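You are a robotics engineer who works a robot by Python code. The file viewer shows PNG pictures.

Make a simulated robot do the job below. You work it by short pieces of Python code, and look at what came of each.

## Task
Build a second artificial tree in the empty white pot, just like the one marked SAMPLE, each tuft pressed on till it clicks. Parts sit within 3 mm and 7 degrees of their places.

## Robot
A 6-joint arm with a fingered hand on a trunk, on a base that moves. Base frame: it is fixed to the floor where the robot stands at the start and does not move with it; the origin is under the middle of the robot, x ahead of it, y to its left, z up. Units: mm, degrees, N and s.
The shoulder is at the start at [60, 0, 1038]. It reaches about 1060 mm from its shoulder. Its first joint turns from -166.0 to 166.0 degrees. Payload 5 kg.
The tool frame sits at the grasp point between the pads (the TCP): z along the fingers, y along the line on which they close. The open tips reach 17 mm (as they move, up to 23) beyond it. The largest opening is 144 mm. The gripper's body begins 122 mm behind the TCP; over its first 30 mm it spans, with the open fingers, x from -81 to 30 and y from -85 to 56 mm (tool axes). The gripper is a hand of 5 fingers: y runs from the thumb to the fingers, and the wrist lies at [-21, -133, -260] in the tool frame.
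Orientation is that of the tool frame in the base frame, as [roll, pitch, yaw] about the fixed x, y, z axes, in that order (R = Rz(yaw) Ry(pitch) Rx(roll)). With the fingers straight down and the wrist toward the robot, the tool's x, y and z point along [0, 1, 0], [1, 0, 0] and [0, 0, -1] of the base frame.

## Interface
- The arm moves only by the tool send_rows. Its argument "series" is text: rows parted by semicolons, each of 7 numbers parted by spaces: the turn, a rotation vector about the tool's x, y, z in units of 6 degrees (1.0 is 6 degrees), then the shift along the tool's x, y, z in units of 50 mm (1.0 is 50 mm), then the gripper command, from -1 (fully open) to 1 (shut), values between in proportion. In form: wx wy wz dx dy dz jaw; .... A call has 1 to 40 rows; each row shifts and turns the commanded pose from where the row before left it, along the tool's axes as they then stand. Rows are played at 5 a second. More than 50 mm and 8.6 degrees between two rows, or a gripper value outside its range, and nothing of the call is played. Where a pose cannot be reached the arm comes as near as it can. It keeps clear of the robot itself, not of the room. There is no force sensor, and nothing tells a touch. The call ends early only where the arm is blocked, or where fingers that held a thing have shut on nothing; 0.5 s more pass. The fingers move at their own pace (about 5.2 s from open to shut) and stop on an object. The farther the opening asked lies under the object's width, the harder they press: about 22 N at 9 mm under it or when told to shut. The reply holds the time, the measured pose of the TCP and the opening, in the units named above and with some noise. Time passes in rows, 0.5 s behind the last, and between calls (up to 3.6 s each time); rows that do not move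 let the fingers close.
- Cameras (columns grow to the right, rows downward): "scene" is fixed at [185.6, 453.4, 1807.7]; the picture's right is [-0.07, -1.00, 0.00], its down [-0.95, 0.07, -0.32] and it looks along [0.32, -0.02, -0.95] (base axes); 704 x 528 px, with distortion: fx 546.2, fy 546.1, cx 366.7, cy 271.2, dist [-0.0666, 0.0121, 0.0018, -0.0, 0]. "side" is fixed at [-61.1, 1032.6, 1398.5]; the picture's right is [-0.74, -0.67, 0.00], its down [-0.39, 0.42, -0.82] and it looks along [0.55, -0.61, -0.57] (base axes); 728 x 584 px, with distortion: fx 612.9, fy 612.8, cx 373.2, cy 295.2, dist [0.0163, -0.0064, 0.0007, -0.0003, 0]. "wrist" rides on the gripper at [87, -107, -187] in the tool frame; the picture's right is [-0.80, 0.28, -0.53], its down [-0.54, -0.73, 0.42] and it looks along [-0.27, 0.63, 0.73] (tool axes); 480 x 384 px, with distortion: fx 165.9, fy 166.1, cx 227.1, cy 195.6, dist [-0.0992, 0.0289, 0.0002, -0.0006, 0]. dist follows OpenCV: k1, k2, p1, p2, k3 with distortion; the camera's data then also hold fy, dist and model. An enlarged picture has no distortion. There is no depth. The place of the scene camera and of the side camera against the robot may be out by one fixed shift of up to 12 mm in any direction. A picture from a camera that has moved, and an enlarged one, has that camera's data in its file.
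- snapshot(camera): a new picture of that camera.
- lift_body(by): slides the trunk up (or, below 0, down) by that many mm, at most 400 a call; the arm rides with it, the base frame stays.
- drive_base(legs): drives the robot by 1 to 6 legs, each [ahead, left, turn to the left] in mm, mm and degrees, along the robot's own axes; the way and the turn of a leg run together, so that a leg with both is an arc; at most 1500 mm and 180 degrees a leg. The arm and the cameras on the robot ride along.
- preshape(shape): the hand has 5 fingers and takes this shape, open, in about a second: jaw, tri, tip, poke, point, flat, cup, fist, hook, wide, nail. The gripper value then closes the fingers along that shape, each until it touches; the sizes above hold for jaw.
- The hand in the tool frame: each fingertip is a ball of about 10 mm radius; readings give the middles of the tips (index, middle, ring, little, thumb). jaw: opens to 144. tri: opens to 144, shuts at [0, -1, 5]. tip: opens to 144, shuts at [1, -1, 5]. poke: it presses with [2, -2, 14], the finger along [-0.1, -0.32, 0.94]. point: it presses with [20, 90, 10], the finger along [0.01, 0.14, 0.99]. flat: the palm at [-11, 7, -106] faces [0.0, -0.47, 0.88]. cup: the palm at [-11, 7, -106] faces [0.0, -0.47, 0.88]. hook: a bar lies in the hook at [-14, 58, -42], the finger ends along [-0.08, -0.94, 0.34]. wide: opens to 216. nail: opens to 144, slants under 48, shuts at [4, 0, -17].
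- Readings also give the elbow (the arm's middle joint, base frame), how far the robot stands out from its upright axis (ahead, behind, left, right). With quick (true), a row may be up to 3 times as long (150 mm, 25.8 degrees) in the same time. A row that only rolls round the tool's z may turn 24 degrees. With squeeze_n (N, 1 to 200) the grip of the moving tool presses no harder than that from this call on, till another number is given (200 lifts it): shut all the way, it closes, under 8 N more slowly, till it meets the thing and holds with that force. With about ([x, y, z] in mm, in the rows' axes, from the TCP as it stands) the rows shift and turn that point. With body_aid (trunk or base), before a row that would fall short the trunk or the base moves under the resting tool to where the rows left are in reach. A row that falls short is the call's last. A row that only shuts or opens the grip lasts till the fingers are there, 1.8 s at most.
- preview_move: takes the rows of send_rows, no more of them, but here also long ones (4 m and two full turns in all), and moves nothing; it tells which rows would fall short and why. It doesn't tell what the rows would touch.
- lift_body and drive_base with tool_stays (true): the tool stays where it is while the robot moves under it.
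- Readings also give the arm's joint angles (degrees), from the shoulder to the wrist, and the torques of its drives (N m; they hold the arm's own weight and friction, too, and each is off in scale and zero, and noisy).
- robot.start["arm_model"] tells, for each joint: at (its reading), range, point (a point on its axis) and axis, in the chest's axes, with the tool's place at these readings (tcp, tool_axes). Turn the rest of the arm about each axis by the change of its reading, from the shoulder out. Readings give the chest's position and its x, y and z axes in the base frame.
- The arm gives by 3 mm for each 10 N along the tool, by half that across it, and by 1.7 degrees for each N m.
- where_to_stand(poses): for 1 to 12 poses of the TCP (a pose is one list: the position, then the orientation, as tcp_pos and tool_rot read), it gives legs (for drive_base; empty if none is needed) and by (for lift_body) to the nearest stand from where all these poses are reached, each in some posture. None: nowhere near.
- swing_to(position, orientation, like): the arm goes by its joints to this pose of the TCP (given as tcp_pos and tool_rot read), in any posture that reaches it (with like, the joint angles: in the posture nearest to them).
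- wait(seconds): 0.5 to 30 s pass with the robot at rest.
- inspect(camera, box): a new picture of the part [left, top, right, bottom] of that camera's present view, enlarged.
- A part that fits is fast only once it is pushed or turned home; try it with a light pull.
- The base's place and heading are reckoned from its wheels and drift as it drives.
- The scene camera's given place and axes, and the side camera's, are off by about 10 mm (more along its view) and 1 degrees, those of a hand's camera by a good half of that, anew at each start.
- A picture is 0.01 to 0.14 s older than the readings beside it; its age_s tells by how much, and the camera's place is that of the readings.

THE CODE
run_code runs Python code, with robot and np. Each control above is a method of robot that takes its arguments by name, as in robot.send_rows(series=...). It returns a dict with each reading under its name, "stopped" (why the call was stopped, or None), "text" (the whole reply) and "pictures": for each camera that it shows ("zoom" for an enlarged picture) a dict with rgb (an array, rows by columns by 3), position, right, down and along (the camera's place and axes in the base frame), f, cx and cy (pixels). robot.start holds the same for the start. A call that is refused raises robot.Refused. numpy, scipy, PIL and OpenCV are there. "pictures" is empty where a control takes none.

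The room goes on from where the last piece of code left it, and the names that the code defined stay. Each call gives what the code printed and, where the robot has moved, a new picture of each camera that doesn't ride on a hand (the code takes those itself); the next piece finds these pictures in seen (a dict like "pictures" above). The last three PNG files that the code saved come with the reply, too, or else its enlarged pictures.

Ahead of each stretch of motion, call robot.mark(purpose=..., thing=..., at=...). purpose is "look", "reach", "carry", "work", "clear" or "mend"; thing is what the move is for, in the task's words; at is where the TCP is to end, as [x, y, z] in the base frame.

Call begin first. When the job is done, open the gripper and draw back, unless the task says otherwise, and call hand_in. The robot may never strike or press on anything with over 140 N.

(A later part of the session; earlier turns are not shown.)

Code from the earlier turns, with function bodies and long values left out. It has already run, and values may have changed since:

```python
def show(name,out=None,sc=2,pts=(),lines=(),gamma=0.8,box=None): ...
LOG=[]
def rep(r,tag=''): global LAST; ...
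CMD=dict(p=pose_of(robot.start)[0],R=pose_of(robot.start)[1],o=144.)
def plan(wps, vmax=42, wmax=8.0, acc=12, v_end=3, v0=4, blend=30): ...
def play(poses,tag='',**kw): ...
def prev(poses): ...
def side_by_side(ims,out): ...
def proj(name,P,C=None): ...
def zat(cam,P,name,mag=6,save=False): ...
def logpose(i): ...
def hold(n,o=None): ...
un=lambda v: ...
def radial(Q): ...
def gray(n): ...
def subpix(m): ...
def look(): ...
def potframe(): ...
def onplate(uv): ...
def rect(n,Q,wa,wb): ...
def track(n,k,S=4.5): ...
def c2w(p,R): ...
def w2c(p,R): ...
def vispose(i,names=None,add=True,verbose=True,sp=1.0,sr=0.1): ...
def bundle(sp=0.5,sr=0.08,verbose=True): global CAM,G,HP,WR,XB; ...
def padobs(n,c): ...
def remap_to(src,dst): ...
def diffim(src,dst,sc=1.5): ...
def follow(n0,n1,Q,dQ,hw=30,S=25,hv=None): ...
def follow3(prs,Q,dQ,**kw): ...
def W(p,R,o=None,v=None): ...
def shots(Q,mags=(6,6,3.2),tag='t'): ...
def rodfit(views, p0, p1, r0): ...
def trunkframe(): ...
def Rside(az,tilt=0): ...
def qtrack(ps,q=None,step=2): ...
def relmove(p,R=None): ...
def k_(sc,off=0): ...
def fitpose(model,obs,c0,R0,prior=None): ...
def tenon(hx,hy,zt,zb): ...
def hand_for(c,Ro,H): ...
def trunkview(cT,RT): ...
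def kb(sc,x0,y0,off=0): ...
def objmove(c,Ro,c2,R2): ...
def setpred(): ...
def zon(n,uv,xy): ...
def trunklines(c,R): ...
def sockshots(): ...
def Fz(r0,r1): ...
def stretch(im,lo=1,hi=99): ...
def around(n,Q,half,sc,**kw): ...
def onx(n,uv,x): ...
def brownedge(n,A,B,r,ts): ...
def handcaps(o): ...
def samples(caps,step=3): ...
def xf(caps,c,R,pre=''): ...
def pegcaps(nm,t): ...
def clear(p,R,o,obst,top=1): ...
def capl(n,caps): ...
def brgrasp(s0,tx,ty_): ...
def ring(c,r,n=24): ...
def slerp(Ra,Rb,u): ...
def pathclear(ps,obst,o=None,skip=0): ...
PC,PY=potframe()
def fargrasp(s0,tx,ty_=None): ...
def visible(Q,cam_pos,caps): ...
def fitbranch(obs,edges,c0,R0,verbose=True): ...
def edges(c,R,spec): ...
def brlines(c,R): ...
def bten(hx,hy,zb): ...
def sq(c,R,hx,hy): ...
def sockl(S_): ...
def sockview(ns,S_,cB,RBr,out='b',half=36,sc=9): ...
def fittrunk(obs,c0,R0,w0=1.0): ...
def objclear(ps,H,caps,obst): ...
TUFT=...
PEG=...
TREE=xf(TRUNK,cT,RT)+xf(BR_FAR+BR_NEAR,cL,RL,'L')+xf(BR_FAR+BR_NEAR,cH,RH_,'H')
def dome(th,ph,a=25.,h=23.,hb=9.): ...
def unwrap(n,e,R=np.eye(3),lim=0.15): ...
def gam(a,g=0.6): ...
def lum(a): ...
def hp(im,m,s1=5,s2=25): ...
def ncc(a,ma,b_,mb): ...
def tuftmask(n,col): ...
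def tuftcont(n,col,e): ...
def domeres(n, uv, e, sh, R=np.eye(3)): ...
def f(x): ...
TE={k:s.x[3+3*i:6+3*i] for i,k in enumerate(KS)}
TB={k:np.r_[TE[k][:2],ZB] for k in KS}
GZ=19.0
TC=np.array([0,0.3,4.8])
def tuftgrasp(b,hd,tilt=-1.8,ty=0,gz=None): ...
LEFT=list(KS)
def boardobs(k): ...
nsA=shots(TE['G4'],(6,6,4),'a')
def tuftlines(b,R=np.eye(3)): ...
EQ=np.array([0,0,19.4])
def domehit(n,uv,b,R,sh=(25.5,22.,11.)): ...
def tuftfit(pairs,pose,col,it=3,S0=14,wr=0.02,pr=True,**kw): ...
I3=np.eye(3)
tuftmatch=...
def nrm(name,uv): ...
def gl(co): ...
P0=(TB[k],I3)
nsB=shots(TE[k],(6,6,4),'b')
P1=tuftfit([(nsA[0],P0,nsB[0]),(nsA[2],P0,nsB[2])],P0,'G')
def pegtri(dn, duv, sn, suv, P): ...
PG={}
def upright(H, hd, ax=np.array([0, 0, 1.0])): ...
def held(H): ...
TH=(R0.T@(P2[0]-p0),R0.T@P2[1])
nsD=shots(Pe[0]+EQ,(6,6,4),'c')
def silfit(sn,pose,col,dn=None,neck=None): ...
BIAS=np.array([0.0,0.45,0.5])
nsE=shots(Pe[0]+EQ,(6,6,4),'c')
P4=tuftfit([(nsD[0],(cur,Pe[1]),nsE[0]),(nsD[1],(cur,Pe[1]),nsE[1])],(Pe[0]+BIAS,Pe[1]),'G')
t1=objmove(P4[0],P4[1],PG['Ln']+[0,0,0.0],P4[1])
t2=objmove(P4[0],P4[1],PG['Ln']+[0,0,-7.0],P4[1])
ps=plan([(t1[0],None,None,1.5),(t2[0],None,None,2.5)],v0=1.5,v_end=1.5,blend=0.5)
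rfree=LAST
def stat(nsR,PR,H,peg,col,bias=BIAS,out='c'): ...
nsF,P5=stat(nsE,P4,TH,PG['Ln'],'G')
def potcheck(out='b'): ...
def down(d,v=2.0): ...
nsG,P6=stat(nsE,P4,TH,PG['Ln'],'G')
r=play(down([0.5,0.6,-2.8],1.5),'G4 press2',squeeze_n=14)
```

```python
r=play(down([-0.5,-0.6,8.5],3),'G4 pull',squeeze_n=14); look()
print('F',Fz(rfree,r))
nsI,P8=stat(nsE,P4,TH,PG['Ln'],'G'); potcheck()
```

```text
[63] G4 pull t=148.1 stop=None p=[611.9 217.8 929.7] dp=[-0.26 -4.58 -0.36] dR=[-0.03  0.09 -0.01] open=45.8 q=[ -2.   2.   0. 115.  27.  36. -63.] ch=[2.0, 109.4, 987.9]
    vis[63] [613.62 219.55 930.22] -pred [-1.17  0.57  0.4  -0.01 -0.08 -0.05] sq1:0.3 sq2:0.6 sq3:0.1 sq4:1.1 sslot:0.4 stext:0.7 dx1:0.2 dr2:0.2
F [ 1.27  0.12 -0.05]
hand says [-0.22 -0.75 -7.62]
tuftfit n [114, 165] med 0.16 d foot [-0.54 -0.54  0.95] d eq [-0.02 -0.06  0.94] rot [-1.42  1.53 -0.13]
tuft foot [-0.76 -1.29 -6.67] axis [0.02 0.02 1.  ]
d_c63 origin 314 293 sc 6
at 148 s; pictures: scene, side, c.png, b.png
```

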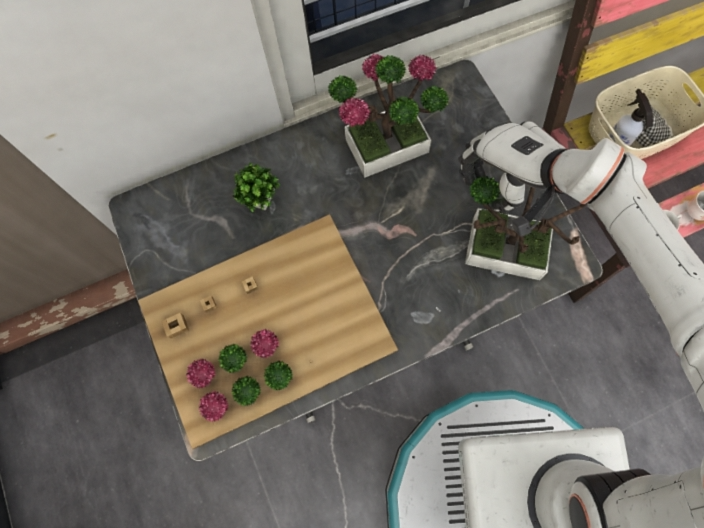

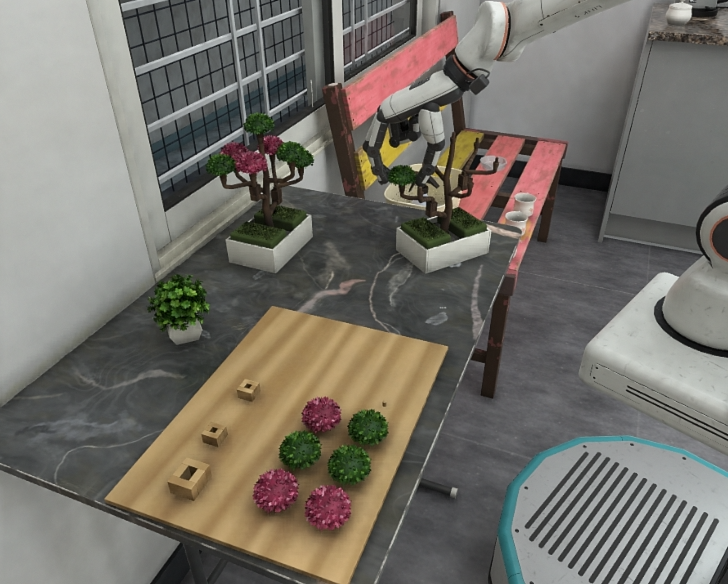

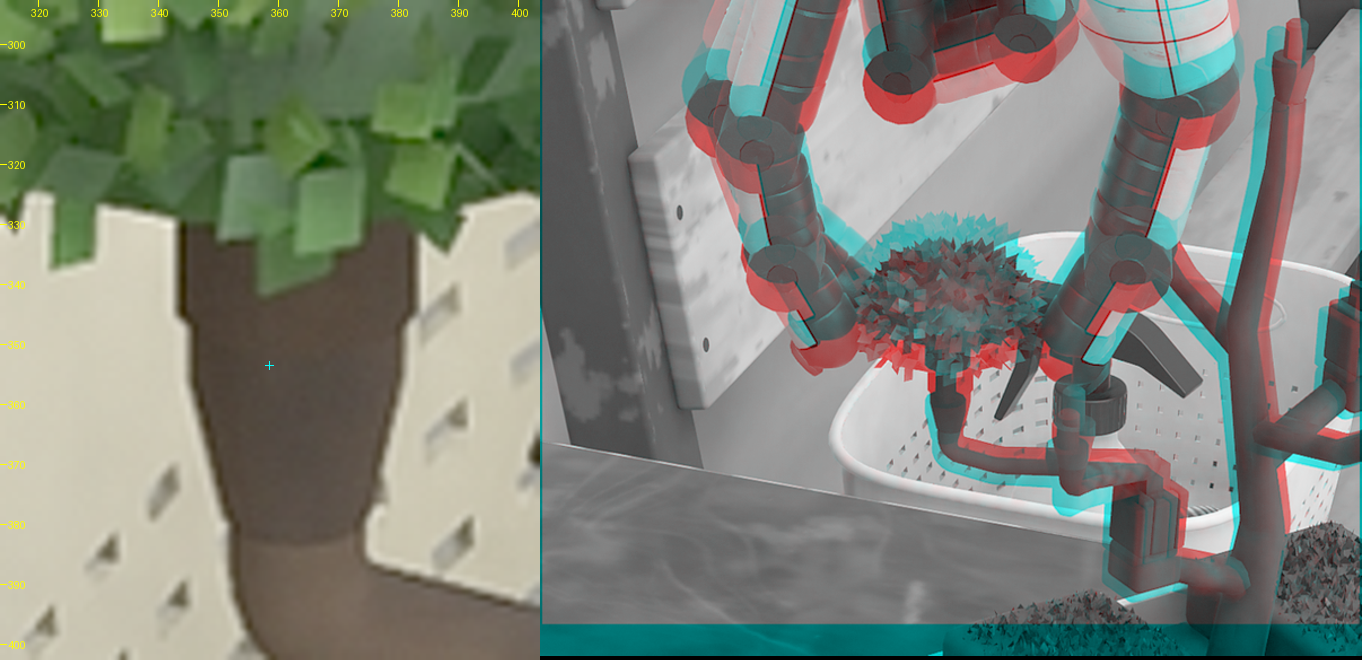

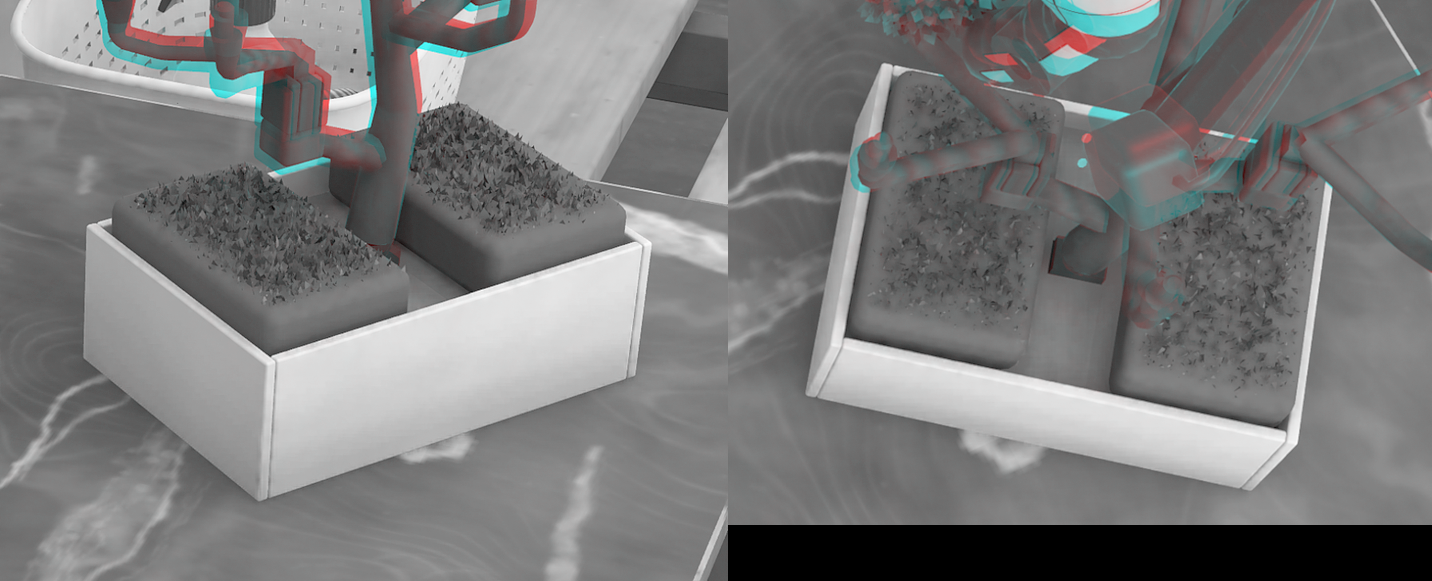

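```python
DONE=['Ln']; LEFT.remove('G4')
def treeobs(skip=None): return TREE+sum([xf(TUFT,PEG[j]-[0,0,10],np.eye(3),j) for j in DONE if j!=skip],[])
def release(dn,lat=(0,0),up=48,o=60,away=(0,0)):
    ps=down([lat[0],lat[1],-dn],2.5); p_,R_,_=ps[-1]
    ps.append((p_.copy(),R_.copy(),o))
    sv=dict(CMD); CMD.update(p=p_.copy(),R=R_.copy(),o=o)
    ps+=plan([(p_+[0,0,30],None,None),(p_+[away[0],away[1],up],None,None)],v0=6,v_end=10,blend=10); CMD.update(sv)
    return ps
ps=release(4.8,(0.5,0.8),away=(-4,10))
pathclear(ps,treeobs('Ln'))
robot.mark(purpose='clear',thing='green tuft',at=[float(x) for x in ps[-1][0]])
r=play(ps,'leave G4'); look()
i=len(LOG)-1
def pegshots(k,out='b'):
    i=len(LOG)-1; ns=['d_%s%d'%(k,i),'s_%s%d'%(k,i)]
    zat('side',PEG[k],ns[0]); zat('scene',PEG[k],ns[1])
    side_by_side([around(n,PEG[k],40,8,pr=True,pts=[PEG[k]],gamma=0.6) for n in ns],out)
    side_by_side([show(n,False,sc=1,pts=list(PEG.values())) for n in ns],'a')
    return ns
pegshots('Lf'); potcheck('c')
```

```text
[(0, 2.4, 'th0', 'Lnearpeg'), (1, 0.5, 'th0', 'Lnearpeg'), (2, 16.1, 'th2', 'topcol'), (3, 17.2, 'th2', 'topcol'), (4, 21.7, 'th2', 'toppeg'), (5, 27.1, 'th1', 'topcol'), (6, 32.6, 'th1', 'topcol')]
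[64] leave G4 t=150.6 stop=None p=[608.4 230.1 973.4] dp=[-0.26 -3.08  0.14] dR=[-0.38  0.11 -0.11] open=60.1 q=[ -4.  -0.   0. 112.  19.  42. -56.] ch=[1.8, 109.4, 987.9]
    vis[64] [610.22 229.83 974.3 ] -pred [-1.03 -0.01  1.29 -0.06  0.02  0.02] sq1:0.4 sq2:0.3 sq3:0.1 sq4:1.3 sslot:0.4 stext:0.6 dx1:0.4 dr2:0.5
d_Lf64 origin 324 251 sc 8
s_Lf64 origin 311 226 sc 8
at 151 s; pictures: scene, side, b.png, a.png, c.png
```

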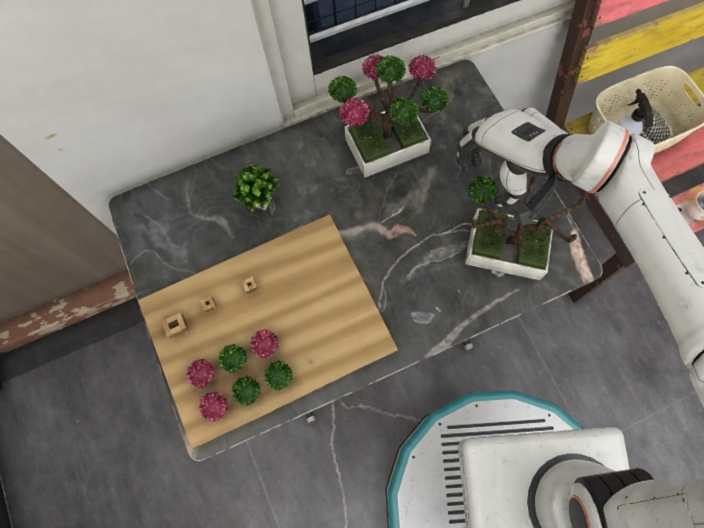

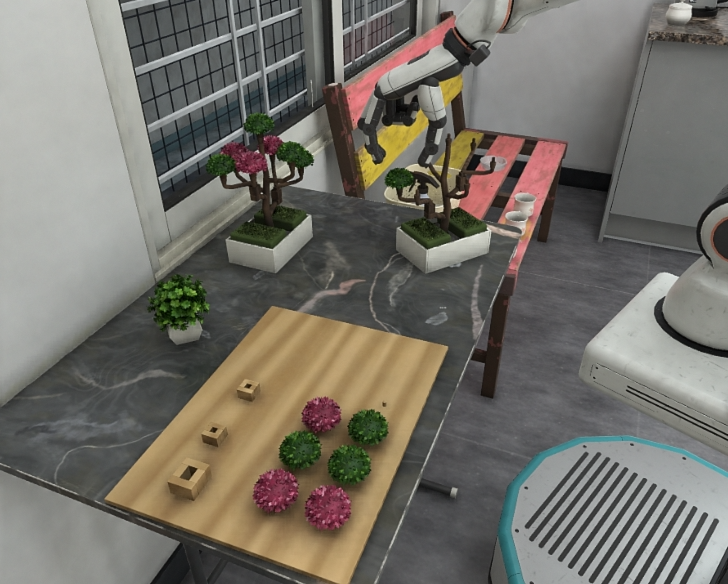

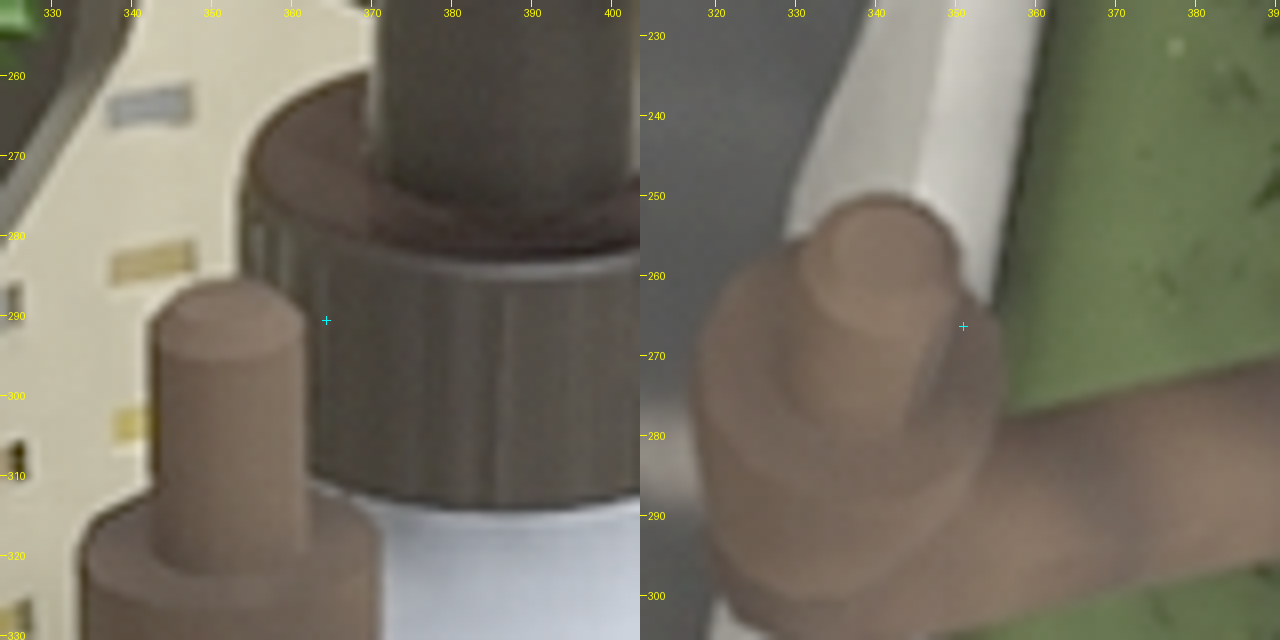

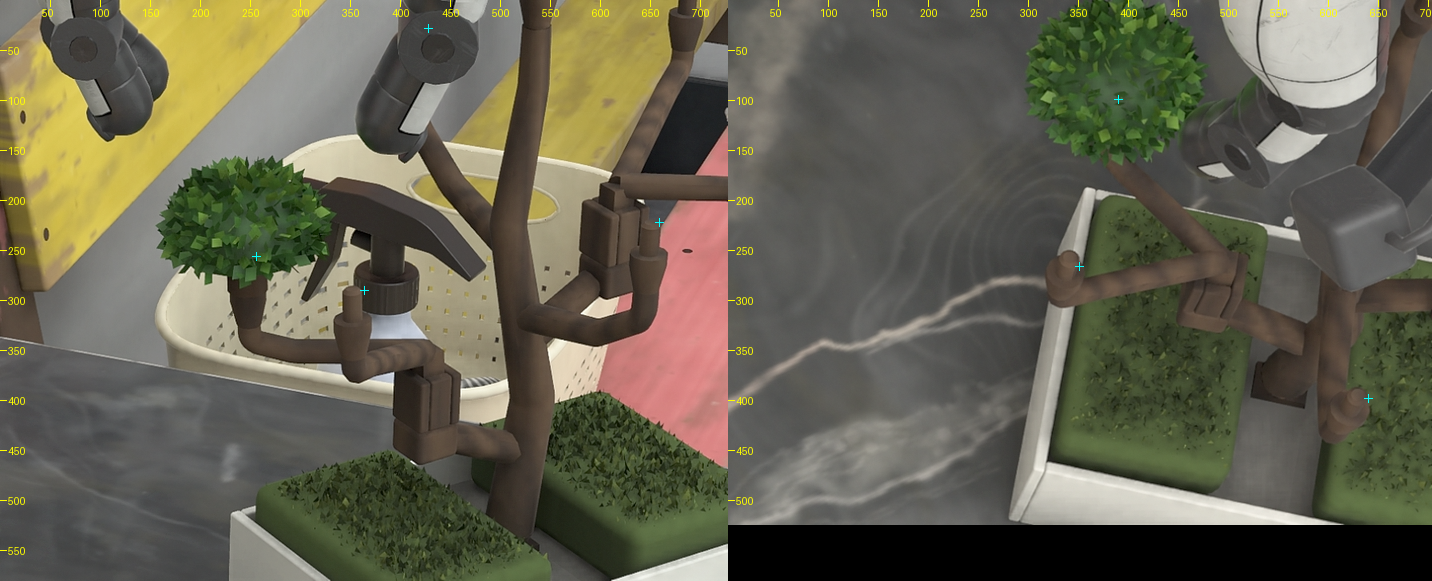

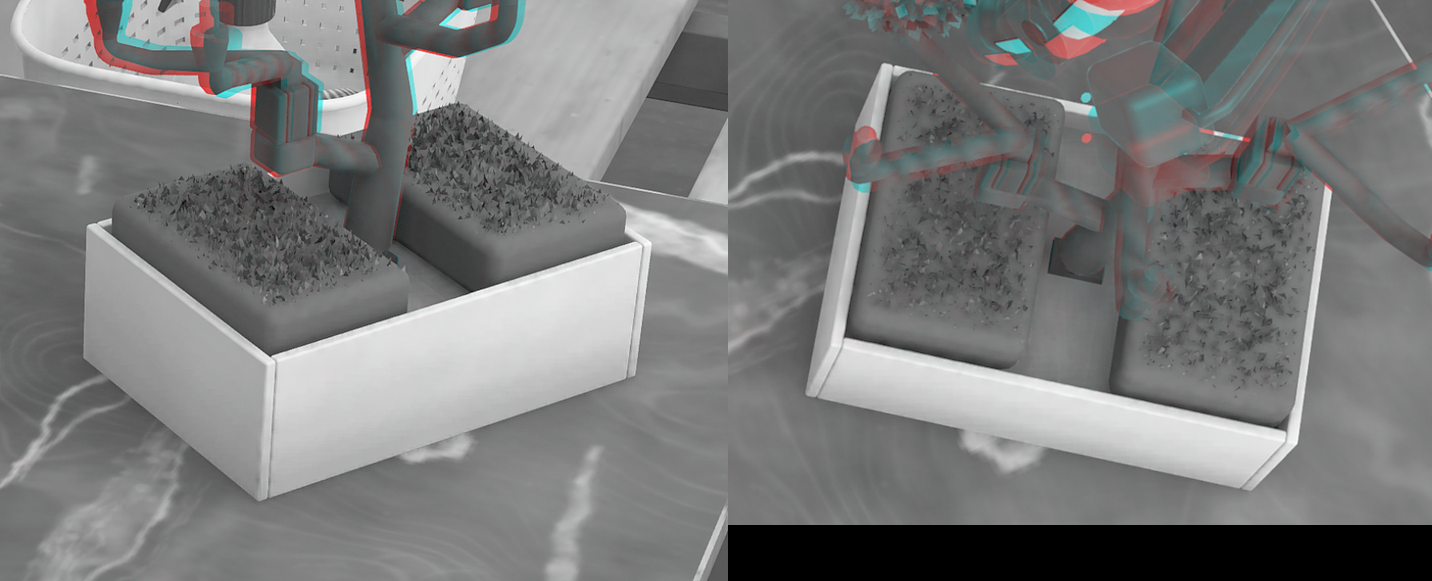

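```python
PG['Lf']=pegtri('d_Lf64',(352.2,285.3),'s_Lf64',(340.4,258.6),PEG['Lf'])
for k in ['P3','P1','P2']:
    print(k,[(hd,clear(*tuftgrasp(TB[k],hd),60,boardobs(k))[0]) for hd in range(40,96,5)])
```

```text
peg [556.08 246.96 930.93] err 0.1 d [2.62 2.82 0.99]
P3 [(40, -7.1), (45, -4.1), (50, -0.7), (55, 2.9), (60, 5.3), (65, 1.7), (70, -1.7), (75, -5.0), (80, -7.9), (85, -10.1), (90, -11.4), (95, -11.5)]
P1 [(40, -7.0), (45, -4.0), (50, -0.6), (55, 3.0), (60, 6.7), (65, 10.5), (70, 8.8), (75, 5.1), (80, 1.5), (85, -2.1), (90, -5.5), (95, -8.6)]
P2 [(40, -12.1), (45, -11.1), (50, -9.0), (55, -6.2), (60, -3.1), (65, 0.3), (70, 3.7), (75, 5.2), (80, 1.6), (85, -2.0), (90, -5.4), (95, -8.5)]
at 151 s; pictures: none, as the robot has not moved
```

```python
def reachplan(k,hd,via=None,ty=0,o=60):
    p0,R0=logpose(len(LOG)-1); p,R=tuftgrasp(TB[k]+[1.1,-0.3,-0.4],hd,ty=ty)
    wps=[W(v,slerp(R0,R,0.2*(j+1)),o) for j,v in enumerate(via or [])]
    d=(p0-p)*[1,1,0]; d/=np.linalg.norm(d)
    wps+=[W(p+d*25+[0,0,95],R,o),W(p+[0,0,48],R,o),W(p,R,o)]
    ps=plan(wps,blend=30,v0=10); prev(ps); pathclear(ps,treeobs()+boardobs(k)); return ps
p0,_=logpose(len(LOG)-1)
ps=reachplan('P1',66,via=[p0+[-25,60,15]])
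```

```text
20 every row is in reach
fingertips at the last pose, as now bent (base frame): [[339.0, 814.0, 786.0], [362.0, 804.0, 786.0], [361.0, 746.0, 870.0], [375.0, 737.0, 878.0], [318.0, 734.0, 786.0]]
[(0, 31.1, 'th0', 'Lntu0'), (17, 18.3, 'th0', 'G1tu3'), (18, 11.1, 'th0', 'G1tu3'), (19, 10.6, 'th0', 'G1tu3')]
at 151 s; pictures: scene, side
```

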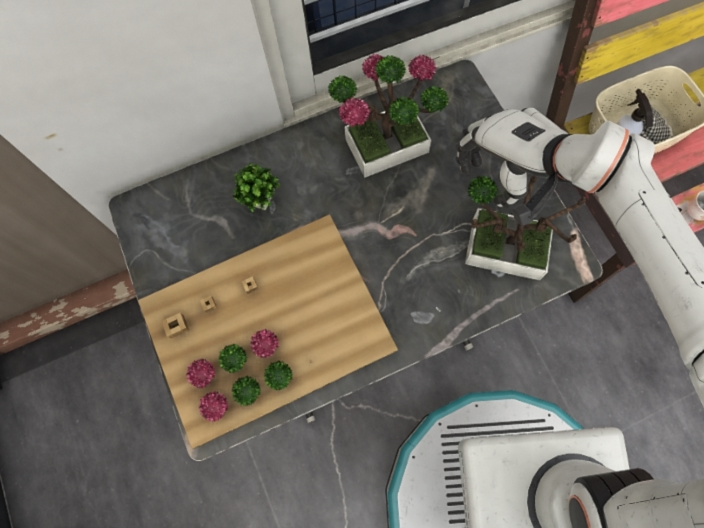

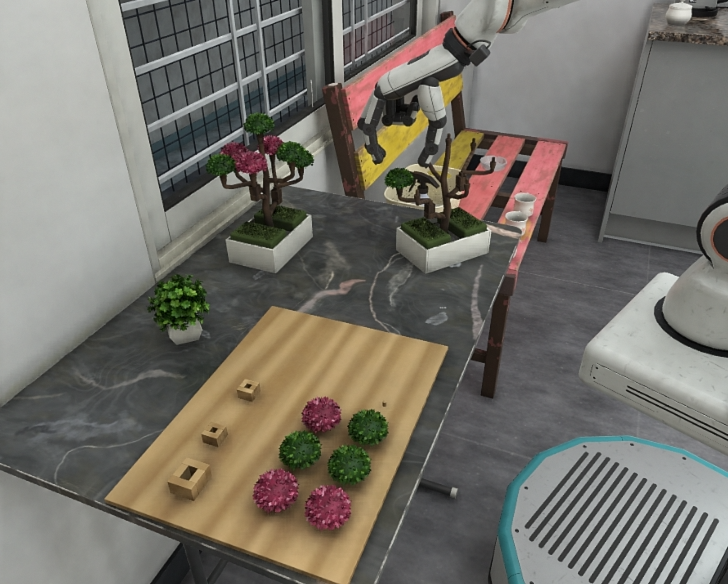

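```python
NAME={'G':'green tuft','P':'pink tuft'}
def reach(k,ps):
    global nsA,P0
    robot.mark(purpose='reach',thing=NAME[k[0]],at=[float(x) for x in ps[-1][0]])
    play(ps,'at '+k); look()
    p,R=logpose(len(LOG)-1); print('tuft in tool',R.T@(TB[k]+[0,0,GZ]-p))
    nsA=shots(TE[k],(6,6,4),'a'); P0=(TB[k],I3)
    M=tuftmatch('d2_'+k,P0,nsA[0],P0,k[0]); print('moved px',len(M),np.median(M[:,3:5]-proj(nsA[0],M[:,:3]+P0[0]),axis=0))
    L=tuftlines(TB[k])
    side_by_side([show(nsA[0],False,sc=1,lines=L),show(nsA[2],False,sc=1.5,lines=L)],'c')
reach('P1',ps)
pegshots('Lf')
```

```text
[65] at P1 t=155.7 stop=None p=[333.7 770.4 790.9] dp=[-0.48 -3.93 -1.15] dR=[-0.11 -0.14 -0.2 ] open=60.1 q=[-66.  32.   0.  95.  -4.  16.  -4.] ch=[1.9, 112.0, 987.8]
    vis[65] [334.39 770.42 790.33] -pred [-2.55 -0.34 -0.56 -0.02 -0.05  0.02] sq1:1.6 sq2:0.3 sq3:0.2 sq4:0.4 sslot:0.1 stext:0.3 dq1:1.2 dq2:0.3 dq3:0.3 dq4:1.0 dslot:0.1 dtext:0.2 dr1:5.8 dr2:1.5
tuft in tool [-1.06  1.51  3.88]
moved px 401 [ 0.07 -0.07]
d_Lf65 origin 324 251 sc 8
s_Lf65 origin 311 226 sc 8
at 156 s; pictures: scene, side, c.png, b.png, a.png
```

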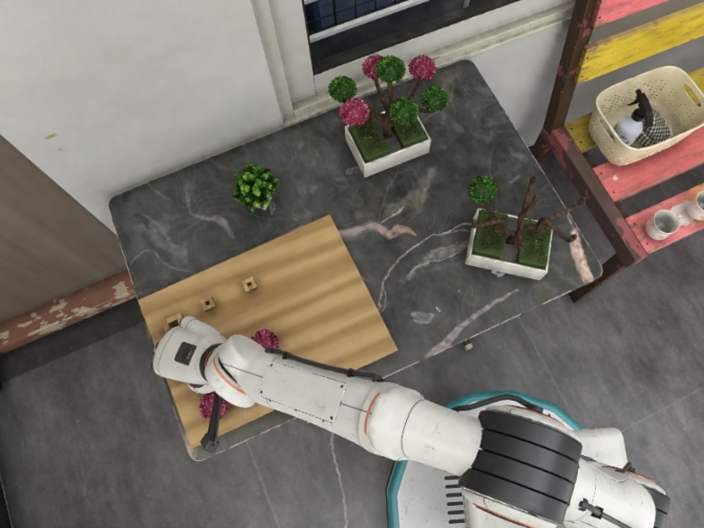

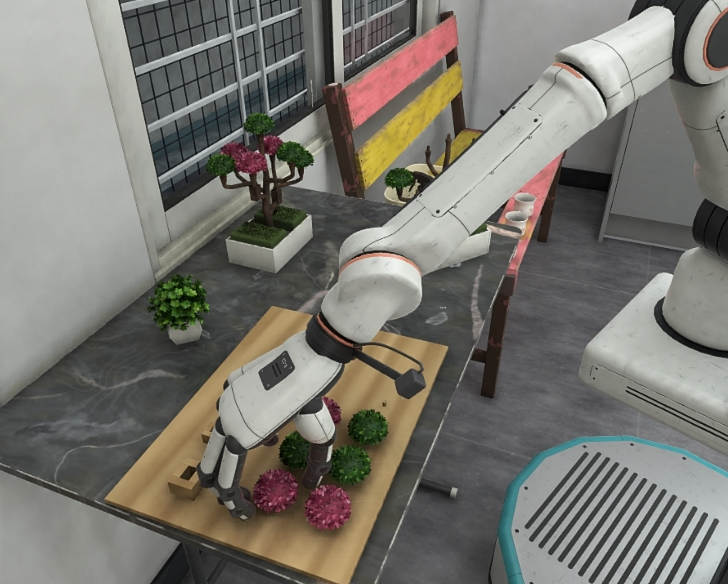

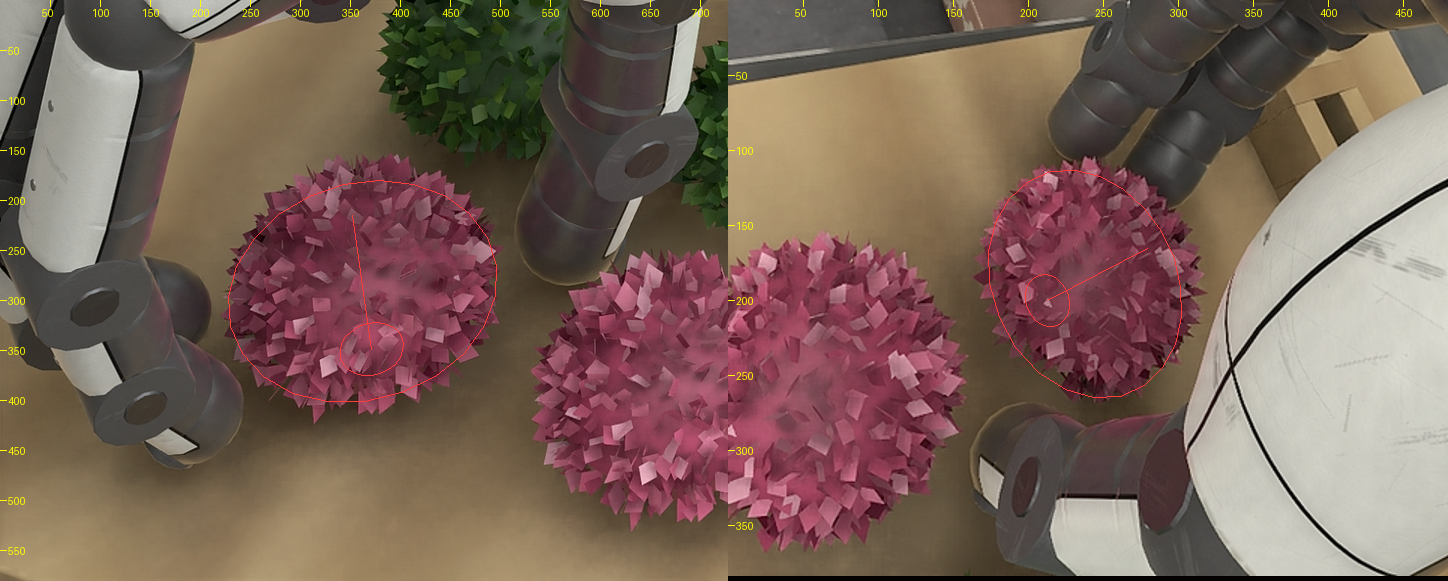

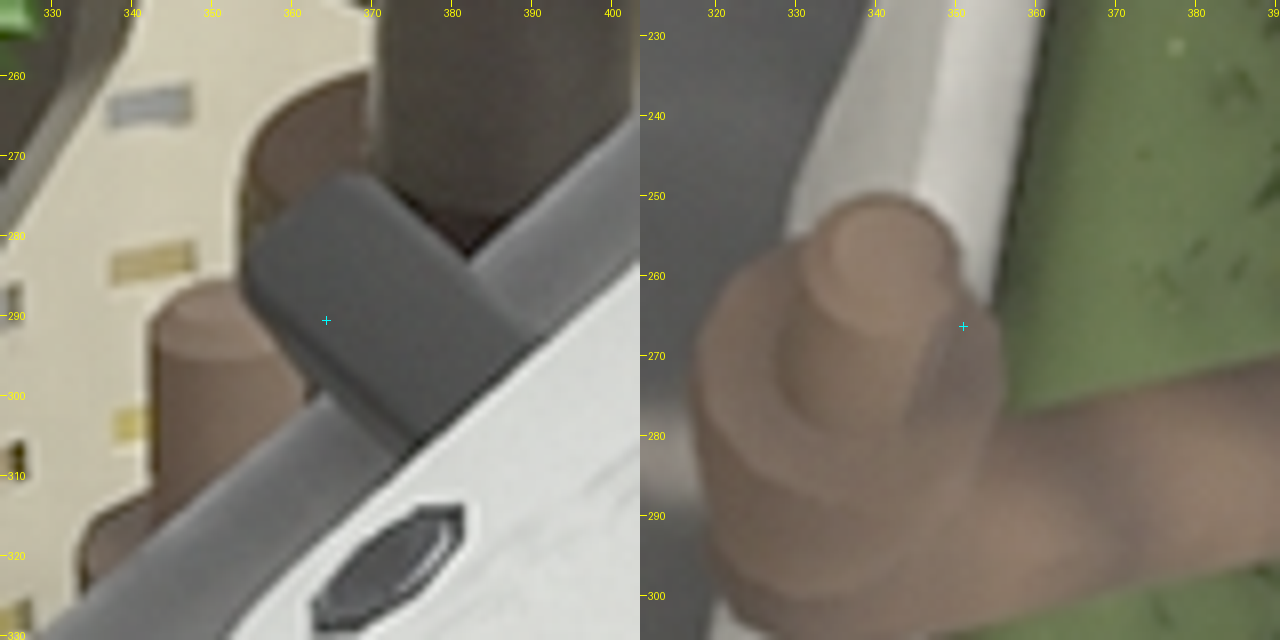

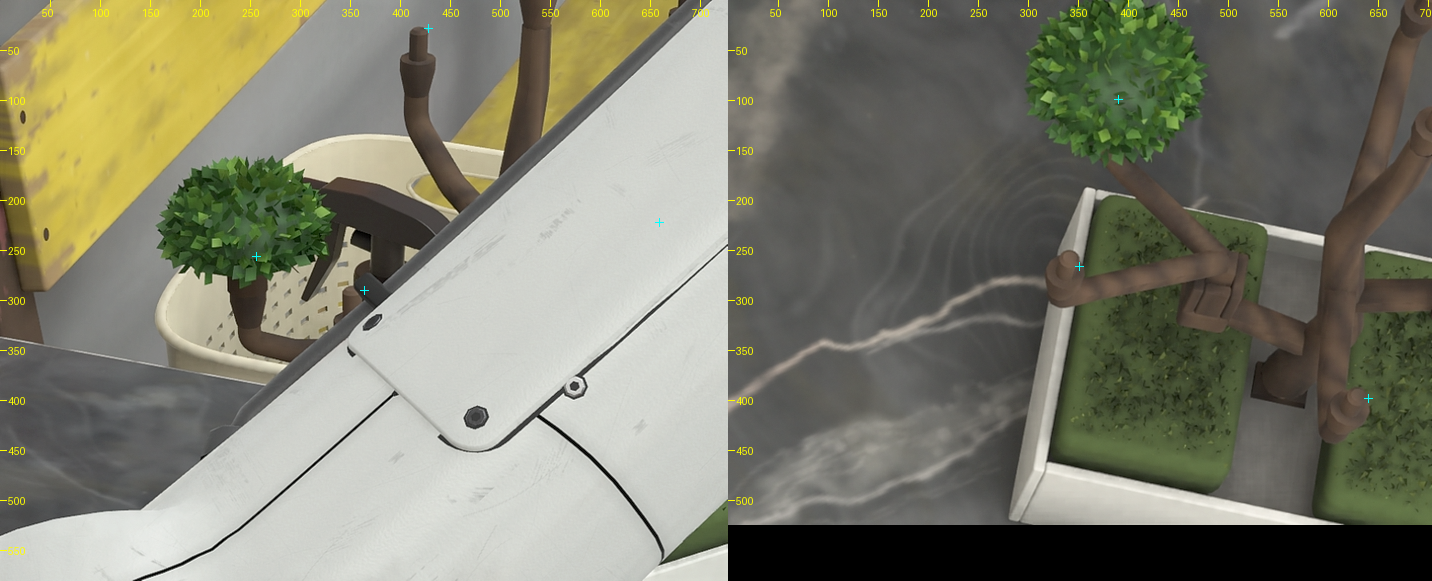

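```python
def grip(k,sq=14):
    global nsB,P1,TH
    p,R=logpose(len(LOG)-1); d=TB[k]+[0,0,GZ]-R@TC-p; d[2]=0 if abs(d[2])<1.2 else d[2]
    if np.linalg.norm(d)>0.9:
        t=relmove(p+d); ps=[(t[0],CMD['R'].copy(),54)]+[(t[0],CMD['R'].copy(),0)]*2
    else: ps=hold(2,0)
    r=play(ps,'grip '+k,squeeze_n=sq); look()
    nsB=shots(TE[k],(6,6,4),'b')
    P1=tuftfit([(nsA[0],P0,nsB[0]),(nsA[2],P0,nsB[2])],P0,k[0])
    p,R=logpose(len(LOG)-1); TH=(R.T@(P1[0]-p),R.T@P1[1]); print('TH',TH[0])
    L=tuftlines(*P1)
    side_by_side([show(nsB[0],False,sc=1,lines=L),show(nsB[2],False,sc=1.5,lines=L)],'a')
def carryplan(k,pk,hd,ax=(0,0,1),via=None,hov=4.5,comp=(0.5,-0.8,-0.5)):
    p0,R0=logpose(len(LOG)-1); ax=np.array(ax,float); ax/=np.linalg.norm(ax)
    Ro=upright(TH,hd,ax); ph,Rhh=hand_for(PG[pk]+ax*hov+comp,Ro,TH)
    a=relmove(p0+[0,0,11])
    wps=[(a[0],None,None,6),W(p0+[0,0,70],R0)]+[W(ph+v,Rhh) for v in via]+[W(ph,Rhh)]
    ps=plan(wps,blend=30); prev(ps); ob=treeobs()+boardobs(k); pathclear(ps,ob,o=50); objclear(ps,TH,TUFT,ob); return ps
grip('P1')
ps=carryplan('P1','Lf',60,(0.015,0.015,1),via=[[-25,60,50],[0,0,35]])
```

```text
[66] grip P1 t=157.6 stop=None p=[336.9 772.5 790.8] dp=[ 1.27 -2.48 -1.25] dR=[-0.11 -0.14 -0.2 ] open=47.3 q=[-66.  33.   0.  94.  -4.  16.  -5.] ch=[1.9, 112.0, 987.8]
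    vis[66] [336.67 771.39 790.35] -pred [-1.72 -0.01 -0.54  0.04 -0.06 -0.04] sq1:1.6 sq2:0.5 sq3:0.5 sq4:0.6 sslot:0.1 stext:0.0 dq1:1.5 dq2:0.2 dq3:0.5 dq4:1.3 dslot:0.4 dtext:0.3 dx1:1.2 dr2:1.6
tuftfit n [419, 125] med 0.12 d foot [ 0.4  -0.36  0.44] d eq [ 0.28 -0.27  0.43] rot [-0.26 -0.36 -0.17]
TH [ 0.13 -1.08 22.39]
21 every row is in reach
fingertips at the last pose, as now bent (base frame): [[561.0, 282.0, 953.0], [581.0, 269.0, 953.0], [580.0, 220.0, 1045.0], [594.0, 211.0, 1053.0], [537.0, 217.0, 953.0]]
[(0, 10.4, 'th0', 'G1tu3'), (1, 11.6, 'th0', 'G1tu3'), (2, 17.7, 'th0', 'G1tu3'), (19, 32.6, 'th0', 'Lfarpeg'), (20, 26.5, 'th0', 'Lfarpeg')]
[(0, 16.7, 'tu3', 'G1tu2'), (1, 17.9, 'tu3', 'G1tu2'), (2, 23.4, 'tu3', 'G1tu2'), (3, 38.8, 'tu2', 'G1tu3'), (4, 48.0, 'tu2', 'G1tu3'), (5, 49.6, 'neck', 'G1tu2'), (17, 51.1, 'neck', 'Lfarpeg'), (18, 31.9, 'neck', 'Lfarpeg'), (19, 12.5, 'neck', 'Lfarpeg'), (20, 3.8, 'neck', 'Lfarpeg')]
at 158 s; pictures: scene, side, a.png
```

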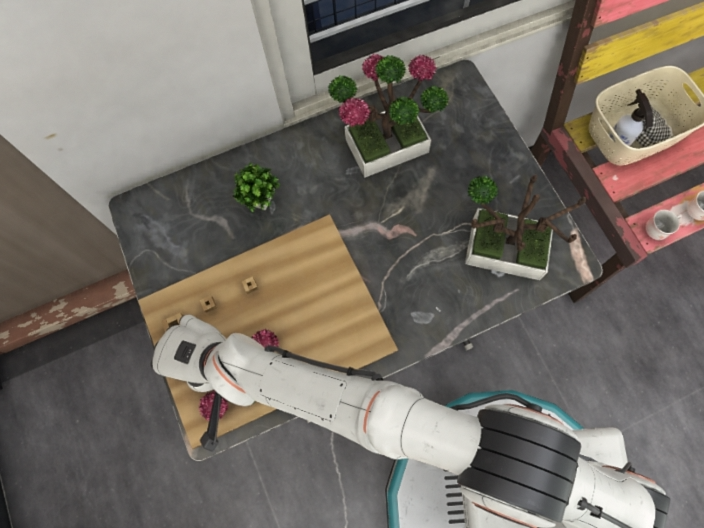

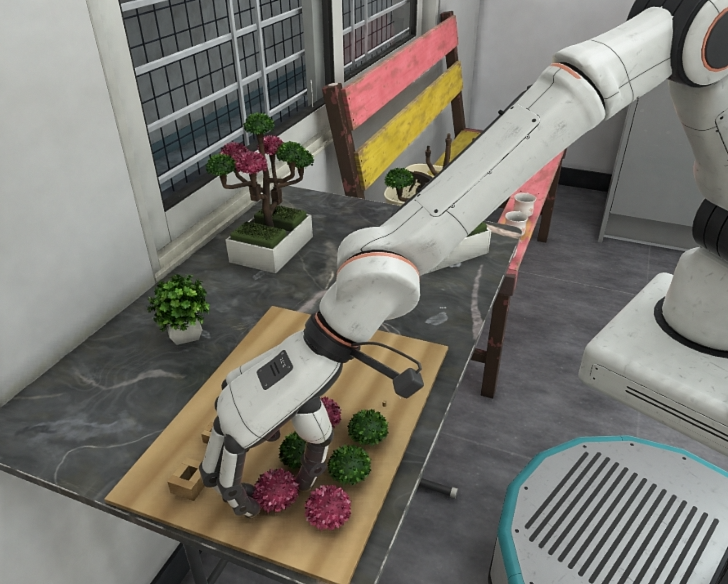

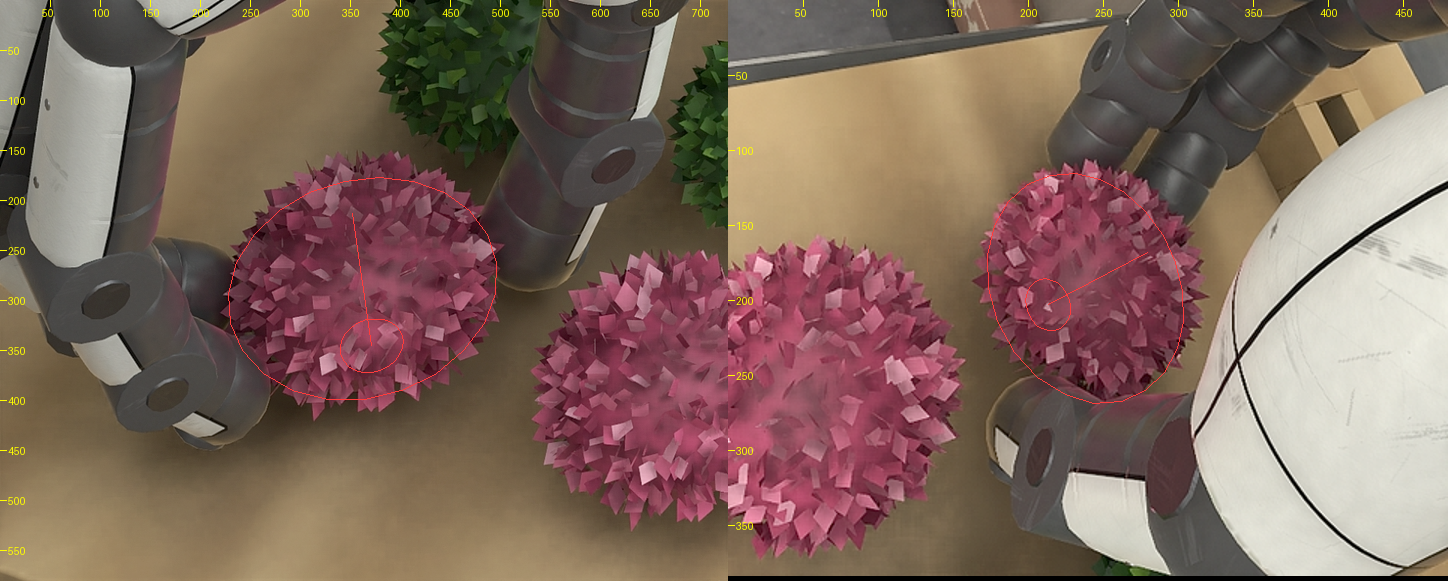

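```python
def carry(k,pk,ps):
    global nsD,PD,TH,rfree
    robot.mark(purpose='carry',thing=NAME[k[0]],at=[float(x) for x in ps[-1][0]])
    rfree=play(ps,k+' over peg',squeeze_n=14); look()
    Pe=held(TH); nsD=shots(Pe[0]+EQ,(6,6,4),'c')
    PD=tuftfit([(nsB[2],P1,nsD[2])],Pe,k[0],wr=0.3)
    p,R=logpose(len(LOG)-1); TH=(R.T@(PD[0]-p),R.T@PD[1])
    print('foot-peg',PD[0]-PG[pk],'axis',PD[1][:,2])
    U=proj(nsD[0],ring(np.zeros(3),6.3,72)@PD[1].T+PD[0]); print('neck pred',(U[:,0].max()+U[:,0].min())/2,U[:,1].max(),'peg pred',proj(nsD[0],PG[pk]))
    L=tuftlines(*PD)
    side_by_side([show(nsD[0],False,sc=1,lines=L,pts=[PG[pk]]),show(nsD[1],False,sc=1,lines=L,pts=[PG[pk]])],'a')
    side_by_side([around(nsD[0],PG[pk]+[0,0,0],(45,45),7,pr=True,lines=l_,gamma=0.55) for l_ in ([],L[:1]+[ring(PG[pk]-[0,0,10],6),ring(PG[pk],2)])],'c')
carry('P1','Lf',ps)
```

```text
[67] P1 over peg t=162.2 stop=None p=[554.2 248.  958.7] dp=[-0.59 -2.06  1.05] dR=[-0.17  0.34  0.02] open=46.2 q=[ -1.   2.   0. 110.  24.  63. -97.] ch=[0.2, 109.6, 987.9]
    vis[67] [556.55 247.13 957.69] -pred [-0.84  0.43  0.37 -0.05  0.05  0.03] sq1:0.2 sq2:0.5 sq3:0.4 sq4:0.3 sslot:0.4 stext:0.5 dq1:2.8 dq2:0.5 dq3:0.9 dslot:0.8 dx1:1.5 dr2:0.6
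tuftfit n [125] med 0.07 d foot [ 0.21 -0.25 -0.18] d eq [ 0.02 -0.03 -0.18] rot [-0.66 -0.55  0.03]
foot-peg [-0.08 -0.57  4.19] axis [0.01 0.03 1.  ]
neck pred 362.81713114611534 358.67166824240724 peg pred [360.8  362.73]
d_c67 origin 316 318 sc 7
d_c67 origin 316 318 sc 7
at 162 s; pictures: scene, side, a.png, c.png
```

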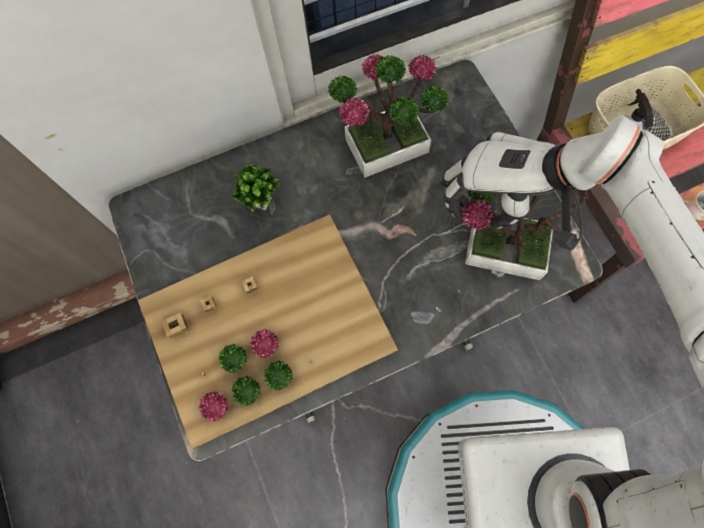

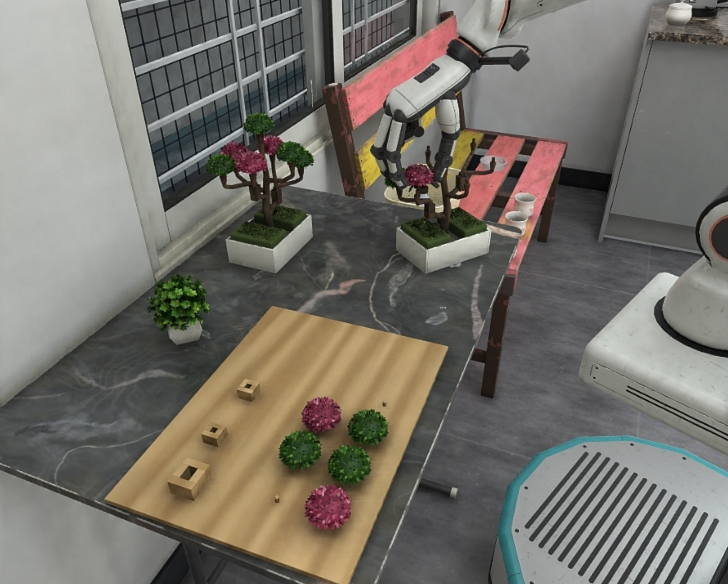

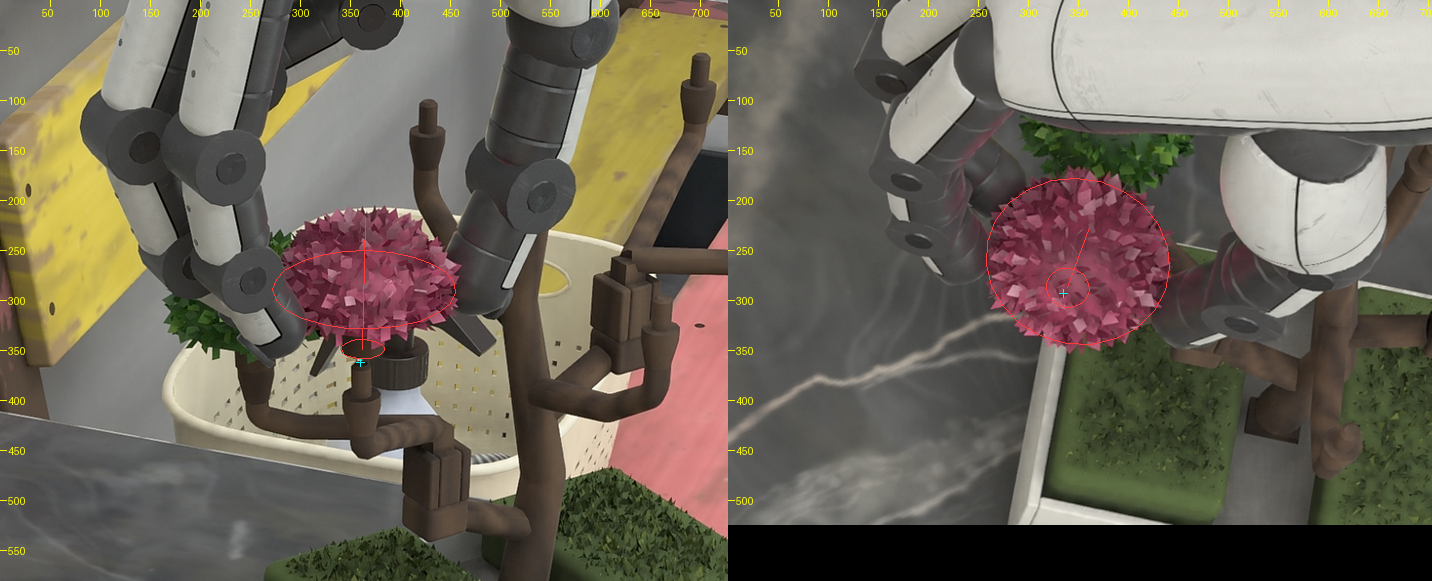

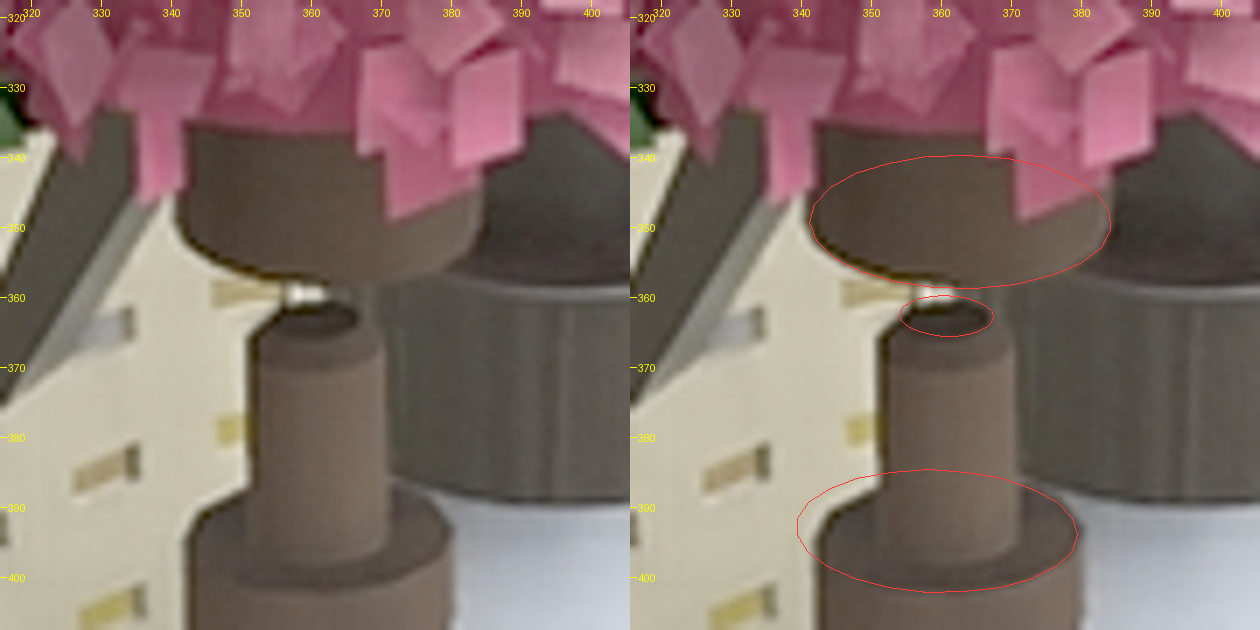

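```python
Z3=np.zeros(3)
def enter(k,pk,adj=(0,0,0),depth=4.5):
    global nsF,PF
    cur=PD[0]+adj; ax=PD[1][:,2]
    t1=objmove(cur,PD[1],PG[pk]+ax*1.2,PD[1]); t2=objmove(cur,PD[1],PG[pk]-ax*depth,PD[1])
    robot.mark(purpose='work',thing=NAME[k[0]],at=[float(x) for x in t2[0]-[0,0,10-depth]])
    ps=plan([(t1[0],None,None,2.2),(t2[0],None,None,2.2)],v0=2,v_end=2,blend=0.5)
    r=play(ps,k+' enter',squeeze_n=14); look(); F_=Fz(rfree,r); print('F',F_)
    nsF,PF=stat(nsD,PD,TH,PG[pk],k[0],bias=Z3)
    return F_
enter('P1','Lf',(0,0.2,0))
```

```text
[68] P1 enter t=163.4 stop=None p=[555.3 248.3 949.2] dp=[ 0.47 -2.02  0.24] dR=[-0.09  0.07  0.12] open=45.9 q=[ -1.   3.   0. 111.  25.  62. -98.] ch=[0.2, 109.6, 987.8]
    vis[68] [556.61 246.74 948.7 ] -pred [-0.83 -0.21  0.06 -0.04  0.05  0.04] sq1:0.2 sq2:0.5 sq3:0.4 sq4:0.5 sslot:0.3 stext:0.4 dq1:2.9 dq2:0.5 dq3:0.8 dslot:0.7 dx1:1.2 dr2:0.7
F [ 0.03 -0.33  0.57]
hand says [-0.02 -0.96 -4.81]
tuftfit n [125, 184] med 0.18 d foot [-0.05 -0.26 -0.19] d eq [ 0.26 -0.3  -0.19] rot [ 0.12  0.88 -0.47]
tuft foot [-0.07 -1.21 -4.99] axis [0.02 0.02 1.  ]
d_c68 origin 315 305 sc 6
at 163 s; pictures: scene, side, c.png
```

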